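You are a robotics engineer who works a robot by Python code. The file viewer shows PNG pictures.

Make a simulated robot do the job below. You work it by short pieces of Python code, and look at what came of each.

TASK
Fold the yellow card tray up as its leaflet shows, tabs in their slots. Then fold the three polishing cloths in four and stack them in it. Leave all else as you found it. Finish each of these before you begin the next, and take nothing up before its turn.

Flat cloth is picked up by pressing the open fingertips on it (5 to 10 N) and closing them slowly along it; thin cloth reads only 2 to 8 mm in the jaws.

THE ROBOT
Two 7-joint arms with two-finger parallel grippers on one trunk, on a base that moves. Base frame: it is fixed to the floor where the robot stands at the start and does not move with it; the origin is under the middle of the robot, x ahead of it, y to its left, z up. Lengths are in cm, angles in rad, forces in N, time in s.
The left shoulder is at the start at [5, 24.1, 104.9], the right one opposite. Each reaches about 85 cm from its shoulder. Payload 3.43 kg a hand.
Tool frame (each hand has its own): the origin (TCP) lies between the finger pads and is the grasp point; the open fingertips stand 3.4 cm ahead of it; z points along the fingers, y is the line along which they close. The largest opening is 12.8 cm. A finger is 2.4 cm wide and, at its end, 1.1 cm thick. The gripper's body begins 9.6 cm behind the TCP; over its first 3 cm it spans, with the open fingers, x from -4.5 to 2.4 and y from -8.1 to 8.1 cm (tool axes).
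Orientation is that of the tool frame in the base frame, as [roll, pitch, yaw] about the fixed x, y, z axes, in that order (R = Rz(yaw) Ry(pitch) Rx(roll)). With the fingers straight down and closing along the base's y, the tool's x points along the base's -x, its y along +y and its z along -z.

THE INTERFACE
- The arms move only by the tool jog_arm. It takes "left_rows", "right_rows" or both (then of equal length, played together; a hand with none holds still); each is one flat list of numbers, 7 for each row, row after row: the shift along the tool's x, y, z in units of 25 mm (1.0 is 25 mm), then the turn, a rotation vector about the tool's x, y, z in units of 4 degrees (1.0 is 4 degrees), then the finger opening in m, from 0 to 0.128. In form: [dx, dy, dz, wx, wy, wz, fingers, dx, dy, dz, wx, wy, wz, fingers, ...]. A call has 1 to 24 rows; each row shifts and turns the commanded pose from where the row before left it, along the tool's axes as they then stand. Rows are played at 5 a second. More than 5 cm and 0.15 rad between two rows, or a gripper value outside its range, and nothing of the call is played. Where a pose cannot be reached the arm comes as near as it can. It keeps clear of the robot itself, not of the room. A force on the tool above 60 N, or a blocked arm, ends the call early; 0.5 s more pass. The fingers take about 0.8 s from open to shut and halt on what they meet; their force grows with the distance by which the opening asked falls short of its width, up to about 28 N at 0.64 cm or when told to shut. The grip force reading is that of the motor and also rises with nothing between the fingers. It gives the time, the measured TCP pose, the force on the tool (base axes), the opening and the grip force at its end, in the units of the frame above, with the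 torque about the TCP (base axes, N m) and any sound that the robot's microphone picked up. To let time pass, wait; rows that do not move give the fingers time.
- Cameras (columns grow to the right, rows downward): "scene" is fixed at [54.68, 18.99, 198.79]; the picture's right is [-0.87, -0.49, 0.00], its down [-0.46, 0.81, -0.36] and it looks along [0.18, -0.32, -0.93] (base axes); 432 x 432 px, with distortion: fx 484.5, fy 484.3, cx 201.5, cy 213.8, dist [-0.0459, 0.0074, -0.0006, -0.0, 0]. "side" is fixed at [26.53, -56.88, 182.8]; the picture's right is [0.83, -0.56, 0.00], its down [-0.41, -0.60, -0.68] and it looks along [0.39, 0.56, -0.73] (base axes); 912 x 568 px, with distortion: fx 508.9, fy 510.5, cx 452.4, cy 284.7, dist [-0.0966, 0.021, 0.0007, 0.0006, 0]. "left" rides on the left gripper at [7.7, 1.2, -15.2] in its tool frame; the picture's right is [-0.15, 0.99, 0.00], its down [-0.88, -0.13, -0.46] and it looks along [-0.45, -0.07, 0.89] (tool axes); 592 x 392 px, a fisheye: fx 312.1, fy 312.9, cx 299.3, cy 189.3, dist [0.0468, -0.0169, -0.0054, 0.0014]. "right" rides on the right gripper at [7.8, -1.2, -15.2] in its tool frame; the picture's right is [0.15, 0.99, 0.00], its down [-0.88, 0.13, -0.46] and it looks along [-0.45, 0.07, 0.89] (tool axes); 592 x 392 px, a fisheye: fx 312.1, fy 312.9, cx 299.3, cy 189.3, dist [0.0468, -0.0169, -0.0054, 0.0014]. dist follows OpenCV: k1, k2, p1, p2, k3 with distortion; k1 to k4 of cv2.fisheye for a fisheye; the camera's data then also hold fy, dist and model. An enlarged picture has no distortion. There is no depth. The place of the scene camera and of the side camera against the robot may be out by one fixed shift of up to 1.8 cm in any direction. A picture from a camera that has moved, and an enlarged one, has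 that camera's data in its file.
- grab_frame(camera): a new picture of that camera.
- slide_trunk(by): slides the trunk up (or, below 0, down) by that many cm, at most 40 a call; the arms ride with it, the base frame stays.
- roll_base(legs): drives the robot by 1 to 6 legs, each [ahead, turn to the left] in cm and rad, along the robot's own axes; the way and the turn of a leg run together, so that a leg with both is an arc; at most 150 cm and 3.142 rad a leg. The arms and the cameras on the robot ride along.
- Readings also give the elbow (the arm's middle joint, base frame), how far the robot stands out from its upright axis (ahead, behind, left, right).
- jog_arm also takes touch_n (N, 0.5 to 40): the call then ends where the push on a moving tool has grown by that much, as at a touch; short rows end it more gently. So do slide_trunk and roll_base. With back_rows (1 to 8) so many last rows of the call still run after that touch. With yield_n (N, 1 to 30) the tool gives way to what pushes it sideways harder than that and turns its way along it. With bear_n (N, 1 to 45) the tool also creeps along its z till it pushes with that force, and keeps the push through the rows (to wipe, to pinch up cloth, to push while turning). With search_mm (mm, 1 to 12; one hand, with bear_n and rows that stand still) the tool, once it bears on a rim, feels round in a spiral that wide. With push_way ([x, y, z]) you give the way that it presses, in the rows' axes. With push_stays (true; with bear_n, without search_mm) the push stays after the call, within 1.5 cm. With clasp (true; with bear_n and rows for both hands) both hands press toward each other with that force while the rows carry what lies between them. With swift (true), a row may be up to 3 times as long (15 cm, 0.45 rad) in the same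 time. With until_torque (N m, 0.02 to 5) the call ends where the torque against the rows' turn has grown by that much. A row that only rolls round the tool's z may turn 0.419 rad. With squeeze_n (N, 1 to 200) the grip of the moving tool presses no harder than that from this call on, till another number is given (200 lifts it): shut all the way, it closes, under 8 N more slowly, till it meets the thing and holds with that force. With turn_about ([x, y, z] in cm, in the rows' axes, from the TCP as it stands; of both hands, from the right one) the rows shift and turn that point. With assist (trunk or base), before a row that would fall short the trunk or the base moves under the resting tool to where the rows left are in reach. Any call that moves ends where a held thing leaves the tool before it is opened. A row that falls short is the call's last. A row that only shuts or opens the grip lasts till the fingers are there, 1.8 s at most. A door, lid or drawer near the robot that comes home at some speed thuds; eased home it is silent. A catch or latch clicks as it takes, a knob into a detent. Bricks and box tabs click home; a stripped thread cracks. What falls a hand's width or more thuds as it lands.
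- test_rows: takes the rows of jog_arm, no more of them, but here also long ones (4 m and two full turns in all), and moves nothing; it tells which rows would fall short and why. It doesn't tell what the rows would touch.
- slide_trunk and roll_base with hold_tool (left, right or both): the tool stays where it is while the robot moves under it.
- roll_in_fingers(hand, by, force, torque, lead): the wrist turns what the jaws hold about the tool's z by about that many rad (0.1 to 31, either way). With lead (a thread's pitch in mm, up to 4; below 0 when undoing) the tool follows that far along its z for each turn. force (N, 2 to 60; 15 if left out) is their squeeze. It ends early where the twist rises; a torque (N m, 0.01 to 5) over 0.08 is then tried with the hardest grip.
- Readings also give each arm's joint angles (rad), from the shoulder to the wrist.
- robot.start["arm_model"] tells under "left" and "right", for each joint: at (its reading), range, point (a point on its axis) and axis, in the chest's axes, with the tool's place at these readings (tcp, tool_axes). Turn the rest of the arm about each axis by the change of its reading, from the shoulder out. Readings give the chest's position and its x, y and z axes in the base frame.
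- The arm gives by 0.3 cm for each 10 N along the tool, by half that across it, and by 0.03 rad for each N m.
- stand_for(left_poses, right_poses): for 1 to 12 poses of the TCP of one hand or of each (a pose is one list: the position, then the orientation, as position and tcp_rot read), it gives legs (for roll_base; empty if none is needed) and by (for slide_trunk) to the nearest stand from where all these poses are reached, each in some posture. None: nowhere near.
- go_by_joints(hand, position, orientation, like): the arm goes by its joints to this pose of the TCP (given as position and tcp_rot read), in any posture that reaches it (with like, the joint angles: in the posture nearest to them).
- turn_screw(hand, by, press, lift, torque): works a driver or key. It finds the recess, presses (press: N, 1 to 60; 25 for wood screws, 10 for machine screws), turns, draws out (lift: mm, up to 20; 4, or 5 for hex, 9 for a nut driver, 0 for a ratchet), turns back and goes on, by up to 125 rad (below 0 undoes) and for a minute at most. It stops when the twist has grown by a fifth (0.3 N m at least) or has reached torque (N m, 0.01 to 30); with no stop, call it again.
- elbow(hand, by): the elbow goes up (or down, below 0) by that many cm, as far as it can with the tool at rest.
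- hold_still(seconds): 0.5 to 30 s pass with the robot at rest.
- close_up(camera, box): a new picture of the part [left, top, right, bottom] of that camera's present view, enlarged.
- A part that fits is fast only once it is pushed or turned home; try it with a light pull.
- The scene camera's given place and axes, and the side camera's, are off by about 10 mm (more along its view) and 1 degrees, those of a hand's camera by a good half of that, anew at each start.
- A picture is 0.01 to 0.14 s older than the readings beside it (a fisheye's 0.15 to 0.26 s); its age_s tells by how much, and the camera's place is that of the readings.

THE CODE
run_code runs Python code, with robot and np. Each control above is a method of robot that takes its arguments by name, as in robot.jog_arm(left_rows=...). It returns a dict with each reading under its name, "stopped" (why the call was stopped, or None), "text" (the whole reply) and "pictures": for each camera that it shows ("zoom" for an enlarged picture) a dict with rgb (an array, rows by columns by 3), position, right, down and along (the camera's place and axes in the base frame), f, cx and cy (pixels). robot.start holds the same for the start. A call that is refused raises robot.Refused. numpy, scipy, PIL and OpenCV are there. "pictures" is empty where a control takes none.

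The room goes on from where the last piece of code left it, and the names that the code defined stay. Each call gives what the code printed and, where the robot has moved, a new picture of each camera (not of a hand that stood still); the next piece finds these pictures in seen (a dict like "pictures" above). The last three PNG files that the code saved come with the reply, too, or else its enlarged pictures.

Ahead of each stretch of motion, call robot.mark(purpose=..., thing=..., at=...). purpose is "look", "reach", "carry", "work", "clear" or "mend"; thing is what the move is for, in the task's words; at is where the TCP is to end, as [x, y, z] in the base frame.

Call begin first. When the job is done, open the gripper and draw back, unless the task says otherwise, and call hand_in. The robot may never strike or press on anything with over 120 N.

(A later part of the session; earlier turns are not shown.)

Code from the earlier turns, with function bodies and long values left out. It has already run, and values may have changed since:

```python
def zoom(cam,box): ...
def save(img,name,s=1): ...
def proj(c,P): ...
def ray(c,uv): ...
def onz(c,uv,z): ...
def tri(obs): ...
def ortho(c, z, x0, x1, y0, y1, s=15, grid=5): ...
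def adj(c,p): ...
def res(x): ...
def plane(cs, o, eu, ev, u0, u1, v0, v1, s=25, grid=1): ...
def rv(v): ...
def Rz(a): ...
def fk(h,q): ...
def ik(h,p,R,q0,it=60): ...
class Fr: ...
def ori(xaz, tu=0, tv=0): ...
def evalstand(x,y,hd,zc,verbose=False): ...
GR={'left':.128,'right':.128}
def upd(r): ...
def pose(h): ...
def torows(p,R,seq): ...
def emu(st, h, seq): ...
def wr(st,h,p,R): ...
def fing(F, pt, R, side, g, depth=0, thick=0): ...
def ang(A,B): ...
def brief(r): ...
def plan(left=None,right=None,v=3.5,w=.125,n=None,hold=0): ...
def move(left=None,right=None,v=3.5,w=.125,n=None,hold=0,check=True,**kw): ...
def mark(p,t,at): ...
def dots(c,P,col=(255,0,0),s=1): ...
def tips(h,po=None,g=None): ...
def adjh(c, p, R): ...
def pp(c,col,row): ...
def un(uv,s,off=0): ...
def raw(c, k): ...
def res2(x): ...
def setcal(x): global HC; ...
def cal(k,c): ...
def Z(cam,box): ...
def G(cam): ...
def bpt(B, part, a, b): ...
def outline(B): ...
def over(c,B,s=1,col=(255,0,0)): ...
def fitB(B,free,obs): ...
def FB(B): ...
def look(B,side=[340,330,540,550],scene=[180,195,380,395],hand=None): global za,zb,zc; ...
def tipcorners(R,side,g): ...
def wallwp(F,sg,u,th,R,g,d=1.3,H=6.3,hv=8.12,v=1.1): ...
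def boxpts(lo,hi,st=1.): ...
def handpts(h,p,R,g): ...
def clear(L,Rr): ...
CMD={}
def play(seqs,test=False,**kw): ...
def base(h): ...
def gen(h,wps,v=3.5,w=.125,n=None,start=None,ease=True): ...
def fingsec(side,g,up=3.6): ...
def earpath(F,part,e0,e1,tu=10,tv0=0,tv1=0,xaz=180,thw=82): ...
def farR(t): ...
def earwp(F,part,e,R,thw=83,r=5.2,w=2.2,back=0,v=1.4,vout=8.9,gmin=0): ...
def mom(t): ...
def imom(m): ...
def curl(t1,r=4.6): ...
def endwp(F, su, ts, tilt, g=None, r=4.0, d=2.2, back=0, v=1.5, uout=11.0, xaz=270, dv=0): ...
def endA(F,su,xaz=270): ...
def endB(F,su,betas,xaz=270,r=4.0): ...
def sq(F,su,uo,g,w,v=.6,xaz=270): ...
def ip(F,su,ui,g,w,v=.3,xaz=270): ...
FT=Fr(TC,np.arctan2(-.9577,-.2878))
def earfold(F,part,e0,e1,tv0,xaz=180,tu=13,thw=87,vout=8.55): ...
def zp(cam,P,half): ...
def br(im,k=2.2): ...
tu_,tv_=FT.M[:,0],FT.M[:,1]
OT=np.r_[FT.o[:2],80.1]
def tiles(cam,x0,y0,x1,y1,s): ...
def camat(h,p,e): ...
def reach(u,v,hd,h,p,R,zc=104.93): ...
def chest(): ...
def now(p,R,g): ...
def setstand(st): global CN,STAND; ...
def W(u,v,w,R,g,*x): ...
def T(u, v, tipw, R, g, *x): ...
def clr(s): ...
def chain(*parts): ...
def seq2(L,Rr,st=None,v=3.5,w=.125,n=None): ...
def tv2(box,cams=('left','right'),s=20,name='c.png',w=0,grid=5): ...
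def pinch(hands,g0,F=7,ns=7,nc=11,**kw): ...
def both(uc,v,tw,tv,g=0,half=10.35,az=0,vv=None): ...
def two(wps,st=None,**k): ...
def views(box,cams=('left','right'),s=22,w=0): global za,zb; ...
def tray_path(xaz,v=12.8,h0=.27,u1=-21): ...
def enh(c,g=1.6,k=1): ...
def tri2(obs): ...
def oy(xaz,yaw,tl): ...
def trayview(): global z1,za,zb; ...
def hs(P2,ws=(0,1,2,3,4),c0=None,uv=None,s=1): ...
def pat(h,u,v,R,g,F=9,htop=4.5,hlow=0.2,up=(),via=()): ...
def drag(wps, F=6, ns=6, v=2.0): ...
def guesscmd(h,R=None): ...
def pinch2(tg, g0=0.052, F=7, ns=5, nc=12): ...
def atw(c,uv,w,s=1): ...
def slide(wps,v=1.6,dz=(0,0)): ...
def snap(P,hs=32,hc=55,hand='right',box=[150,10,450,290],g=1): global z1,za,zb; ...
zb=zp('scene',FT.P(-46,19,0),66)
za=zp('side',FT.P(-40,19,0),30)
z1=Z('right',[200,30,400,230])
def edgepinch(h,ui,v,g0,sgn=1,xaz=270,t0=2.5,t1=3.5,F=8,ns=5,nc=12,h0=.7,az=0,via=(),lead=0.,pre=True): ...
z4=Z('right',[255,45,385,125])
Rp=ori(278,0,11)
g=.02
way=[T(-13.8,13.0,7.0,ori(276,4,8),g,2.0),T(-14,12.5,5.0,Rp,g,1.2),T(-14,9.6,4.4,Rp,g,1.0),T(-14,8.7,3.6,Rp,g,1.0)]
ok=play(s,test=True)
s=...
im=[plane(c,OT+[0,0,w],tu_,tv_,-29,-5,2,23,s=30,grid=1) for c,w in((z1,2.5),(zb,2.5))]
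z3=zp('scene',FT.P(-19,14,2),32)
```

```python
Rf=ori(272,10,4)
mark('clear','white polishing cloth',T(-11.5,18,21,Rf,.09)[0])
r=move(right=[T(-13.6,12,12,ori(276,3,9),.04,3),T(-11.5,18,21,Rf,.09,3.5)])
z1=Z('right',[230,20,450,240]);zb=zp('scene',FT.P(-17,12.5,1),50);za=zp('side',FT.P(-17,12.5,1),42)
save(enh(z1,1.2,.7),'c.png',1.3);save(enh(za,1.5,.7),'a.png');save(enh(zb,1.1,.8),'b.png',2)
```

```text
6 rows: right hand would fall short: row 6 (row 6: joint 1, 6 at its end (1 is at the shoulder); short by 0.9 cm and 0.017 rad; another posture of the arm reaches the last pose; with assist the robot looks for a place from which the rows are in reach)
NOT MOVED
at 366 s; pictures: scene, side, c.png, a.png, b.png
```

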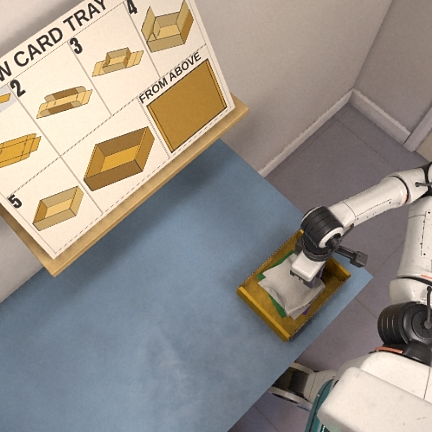

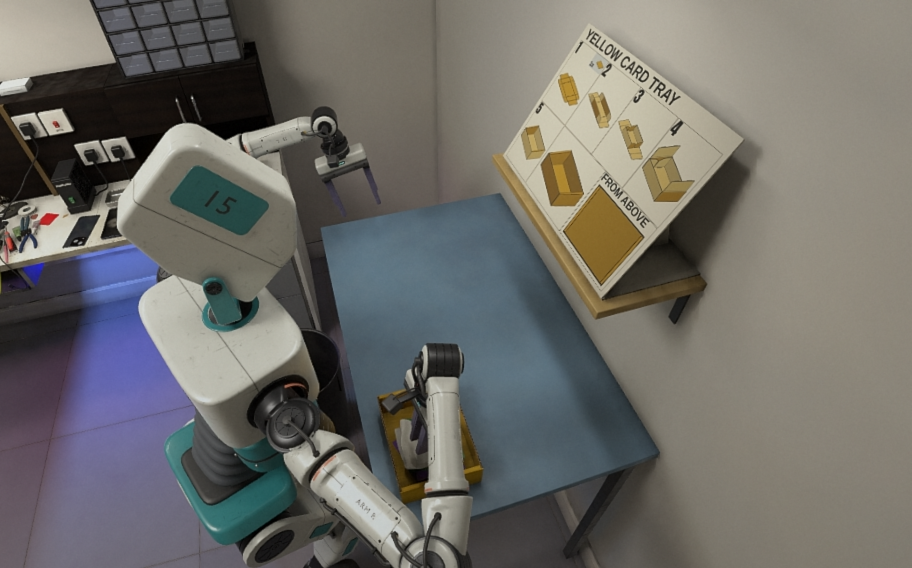

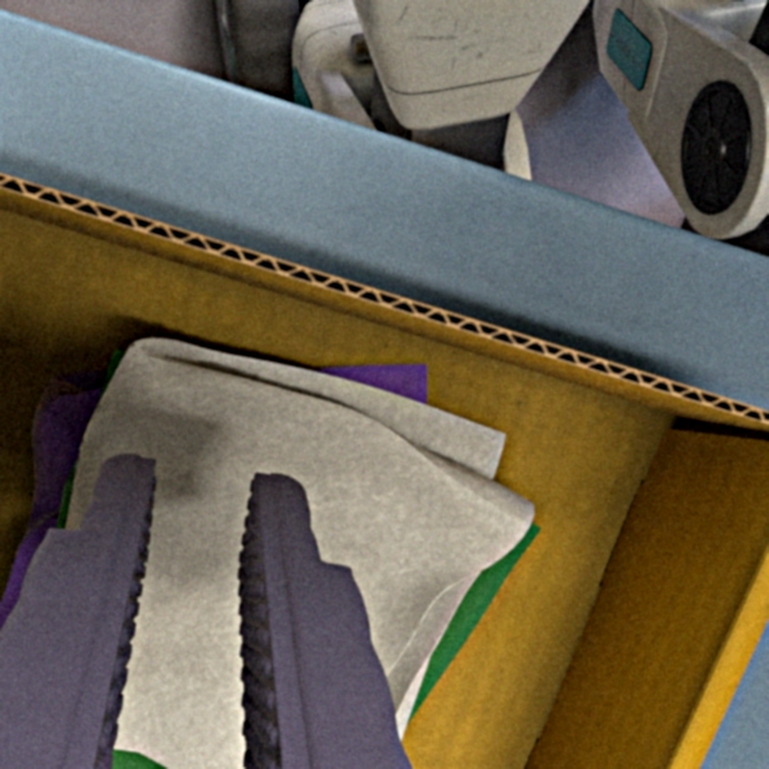

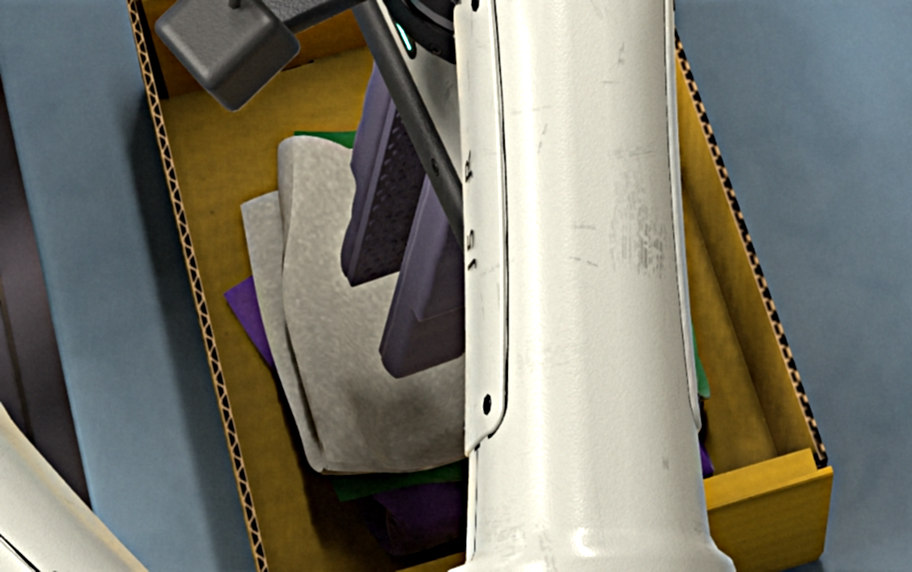

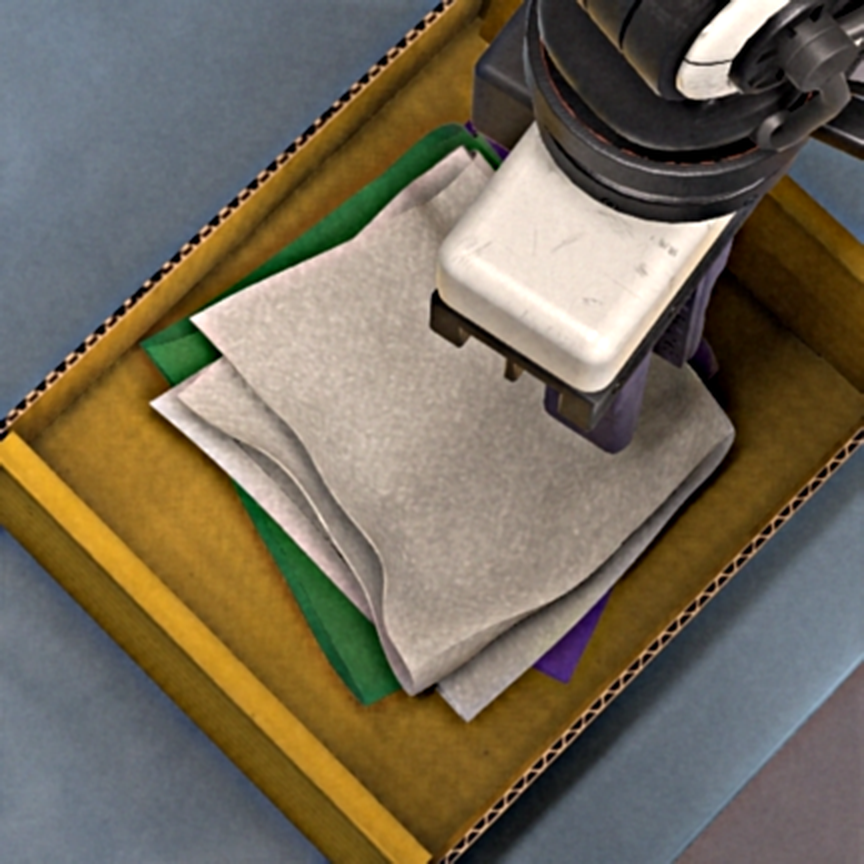

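```python
for u,v,h,R_ in [(-11,19,17,ori(272,13,0)),(-10,21,18,ori(272,14,-4)),(-11,19,19,ori(272,14,-4)),(-12,18,17,ori(272,10,2))]:
    s=plan(right=[T(-13.6,12,12,ori(276,4,7),.04,3),T(u,v,h,R_,.09,3.5)])
    print(u,v,h);play(s,test=True)
```

```text
-11 19 17
6 rows: every row is in reach
-10 21 18
6 rows: every row is in reach
-11 19 19
6 rows: every row is in reach
-12 18 17
5 rows: every row is in reach
at 366 s; pictures: scene, side
```

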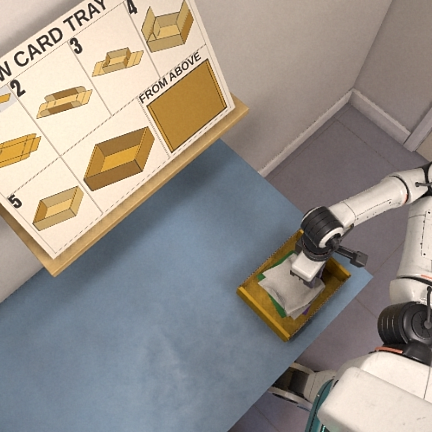

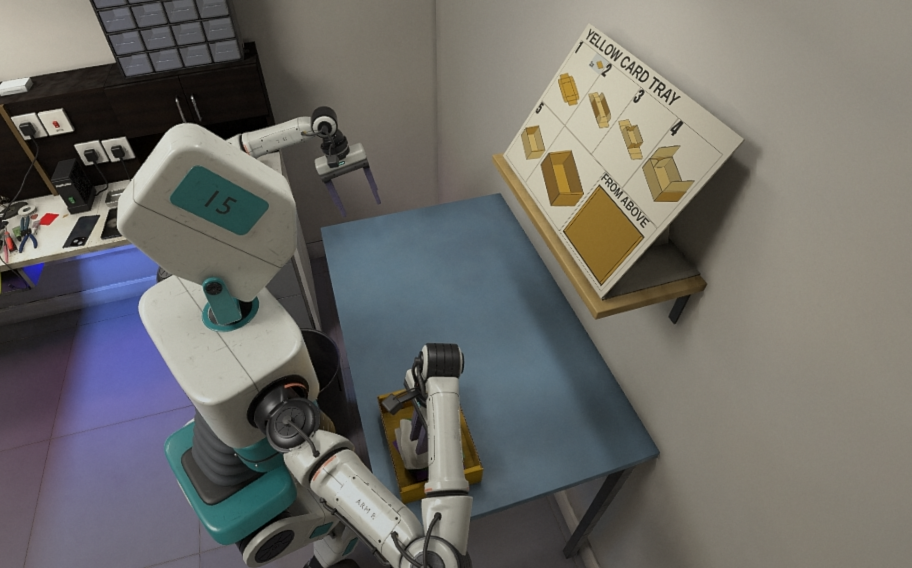

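```python
Rf=ori(272,14,-4)
mark('clear','white polishing cloth',T(-11,20,19,Rf,.09)[0])
r=move(right=[T(-13.6,12,12,ori(276,4,7),.04,3),T(-11,20,19,Rf,.09,3.5)])
z1=Z('right',[220,20,440,240]);zb=zp('scene',FT.P(-17,12.5,1),50);za=zp('side',FT.P(-17,12.5,1),42)
save(enh(z1,1.2,.7),'c.png',1.3);save(enh(za,1.5,.7),'a.png');save(enh(zb,1.1,.8),'b.png',2)
```

```text
6 rows: every row is in reach
t 367.8 stopped: None
  left [68.83, 50.34, 97.28] [-2.925, -0.086, -1.88] F [0.4, -1.8, 0.2] gap 8.97 0.2 q [2.005, 0.902, -1.747, 1.426, -1.26, 1.553, -1.492]
  right [55.98, -22.1, 102.28] [2.899, 0.079, 2.883] F [-3.9, 1.0, 0.5] gap 9.0 0.0 q [1.932, 1.599, -1.19, 2.047, -1.108, 1.974, -2.124]
  > right joints allow a turn about the tool's z of: [5.061, -0.873]
  > stops so far: 1
at 368 s; pictures: scene, right, side, c.png, a.png, b.png
```

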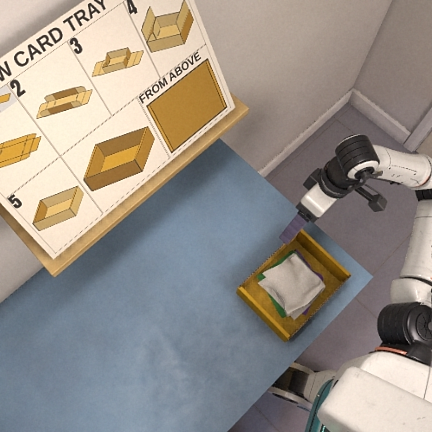

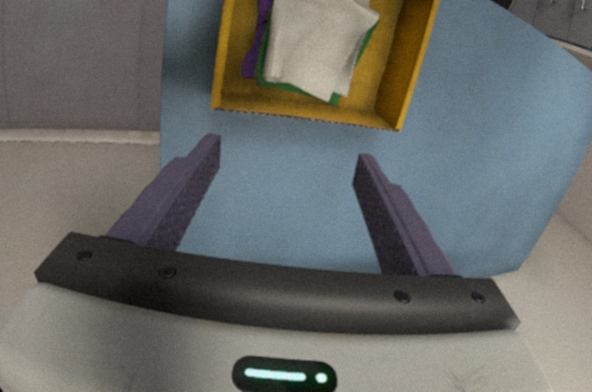

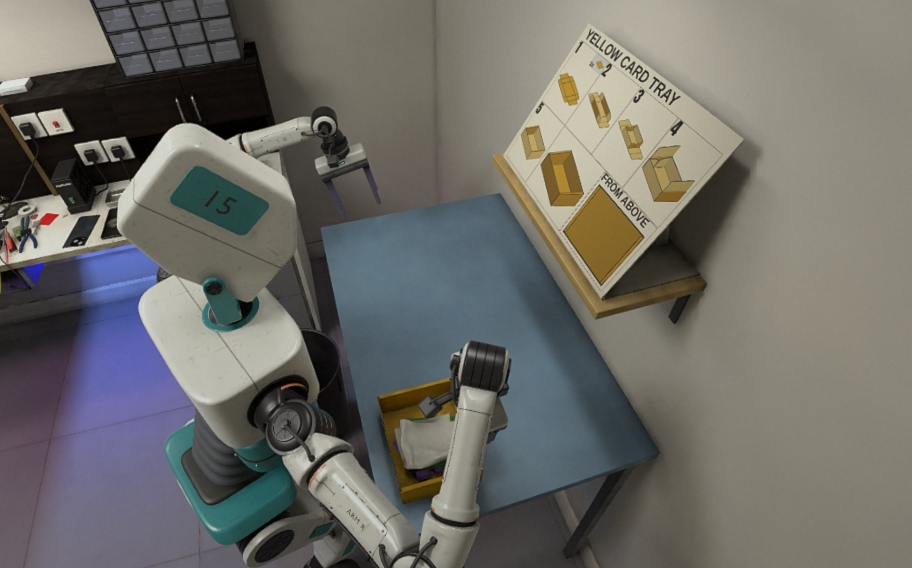

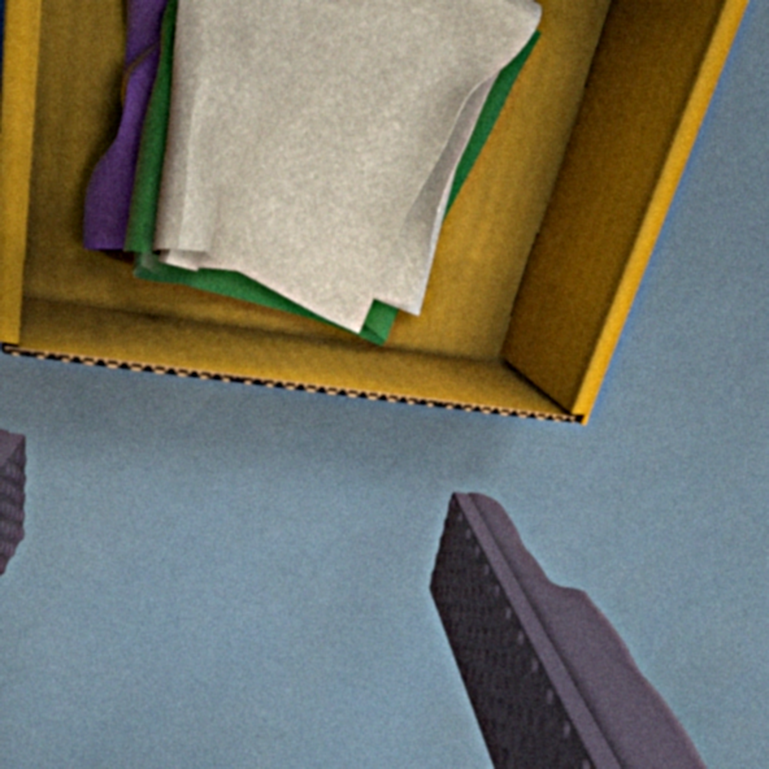

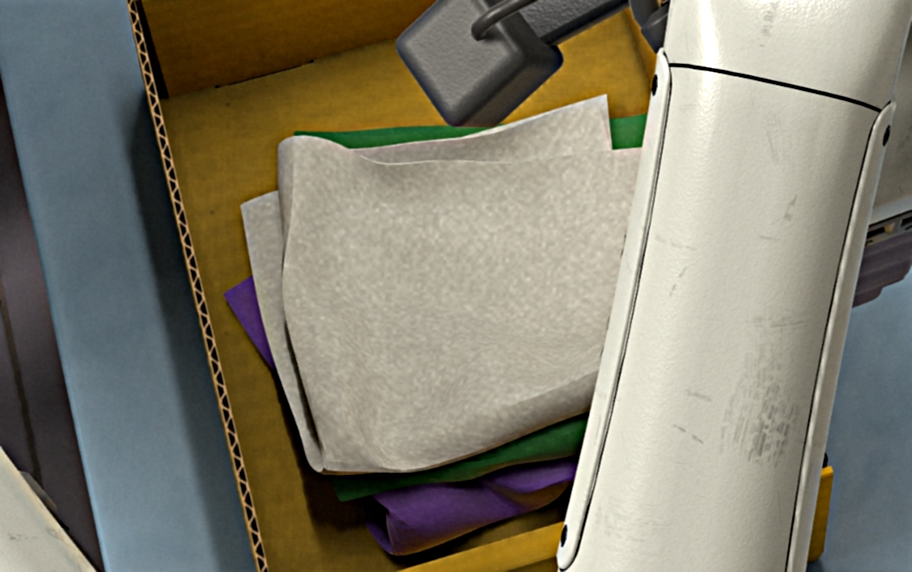

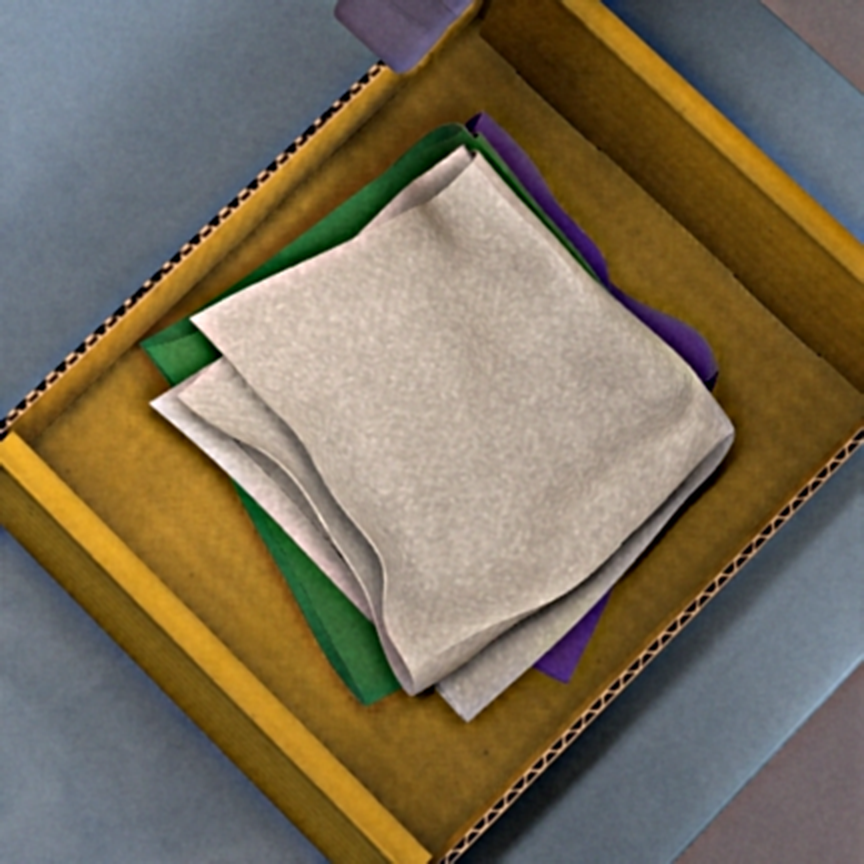

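```python
print('far-right top',tri2([(zb,(477,152),2),(z1,(160,250),1.3)]))
print('top corner',tri2([(zb,(190,318),2),(z1,(358,333),1.3)]))
print('bottom corner',tri2([(za,(607,95),1),(zb,(149,403),2),(z1,(419,315),1.3)]))
print('purple far-right',tri2([(zb,(481,113),2),(z1,(86,247),1.3)]))
z5=zp('scene',FT.P(-17,12.5,3),75);save(enh(z5,1.25,.8),'b.png',2)
z6=zp('side',FT.P(-17,12.5,3),62);save(enh(z6,1.6,.7),'a.png')
im=plane(zb,OT+[0,0,2.5],tu_,tv_,-29,-5,2,23,s=30,grid=1);save(enh(im,1.0,.5),'c.png')
```

```text
far-right top (array([-11.2,  17.4,   4.8]), [0.25, 0.25])
top corner (array([-19.8,  19.9,   1.8]), [0.26, 0.26])
bottom corner (array([-22.3,  19. ,   1. ]), [0.22, 0.2, 0.36])
purple far-right (array([-9.2, 18.3,  1.7]), [0.21, 0.21])
at 368 s; pictures: b.png, a.png, c.png
```

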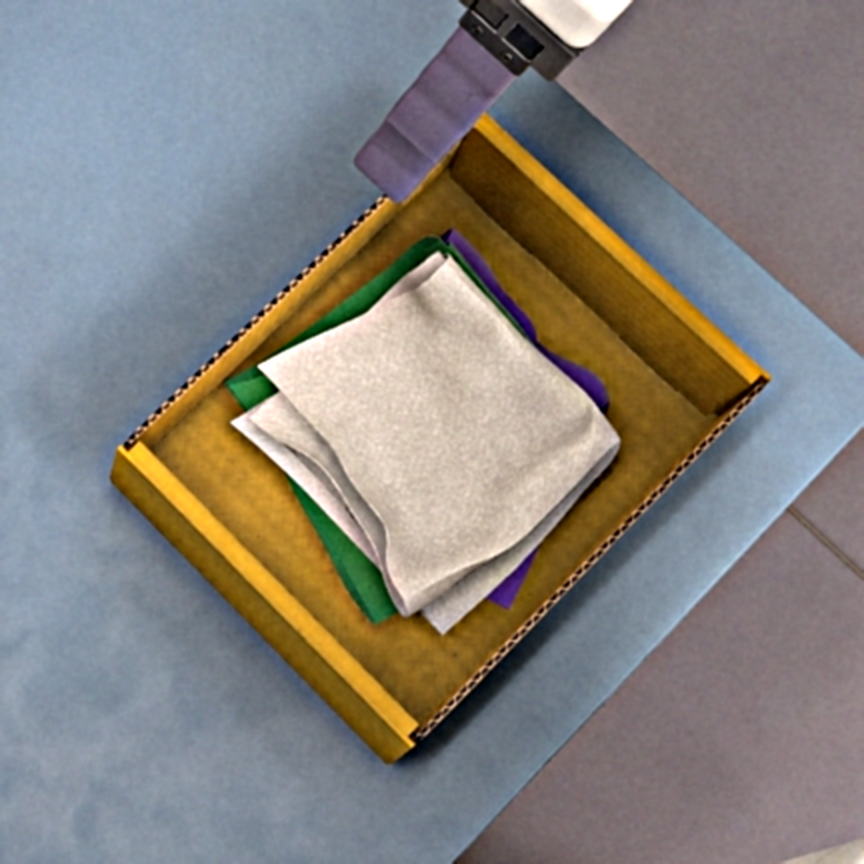

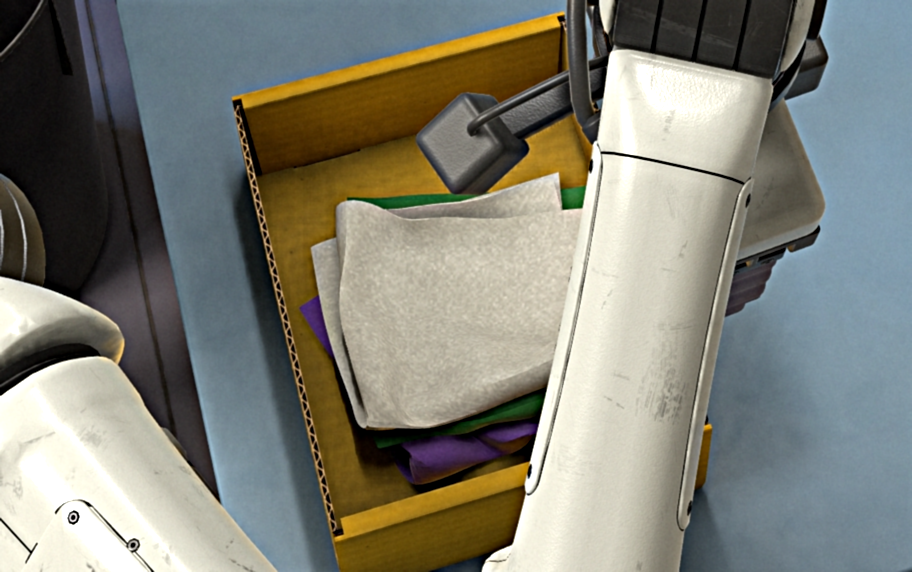

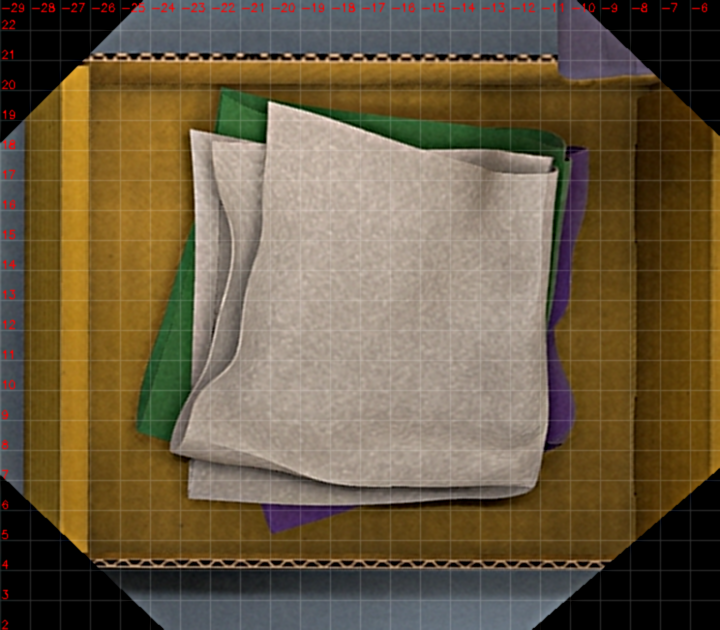

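Request:
hand_in()

```text
Handed in.
```

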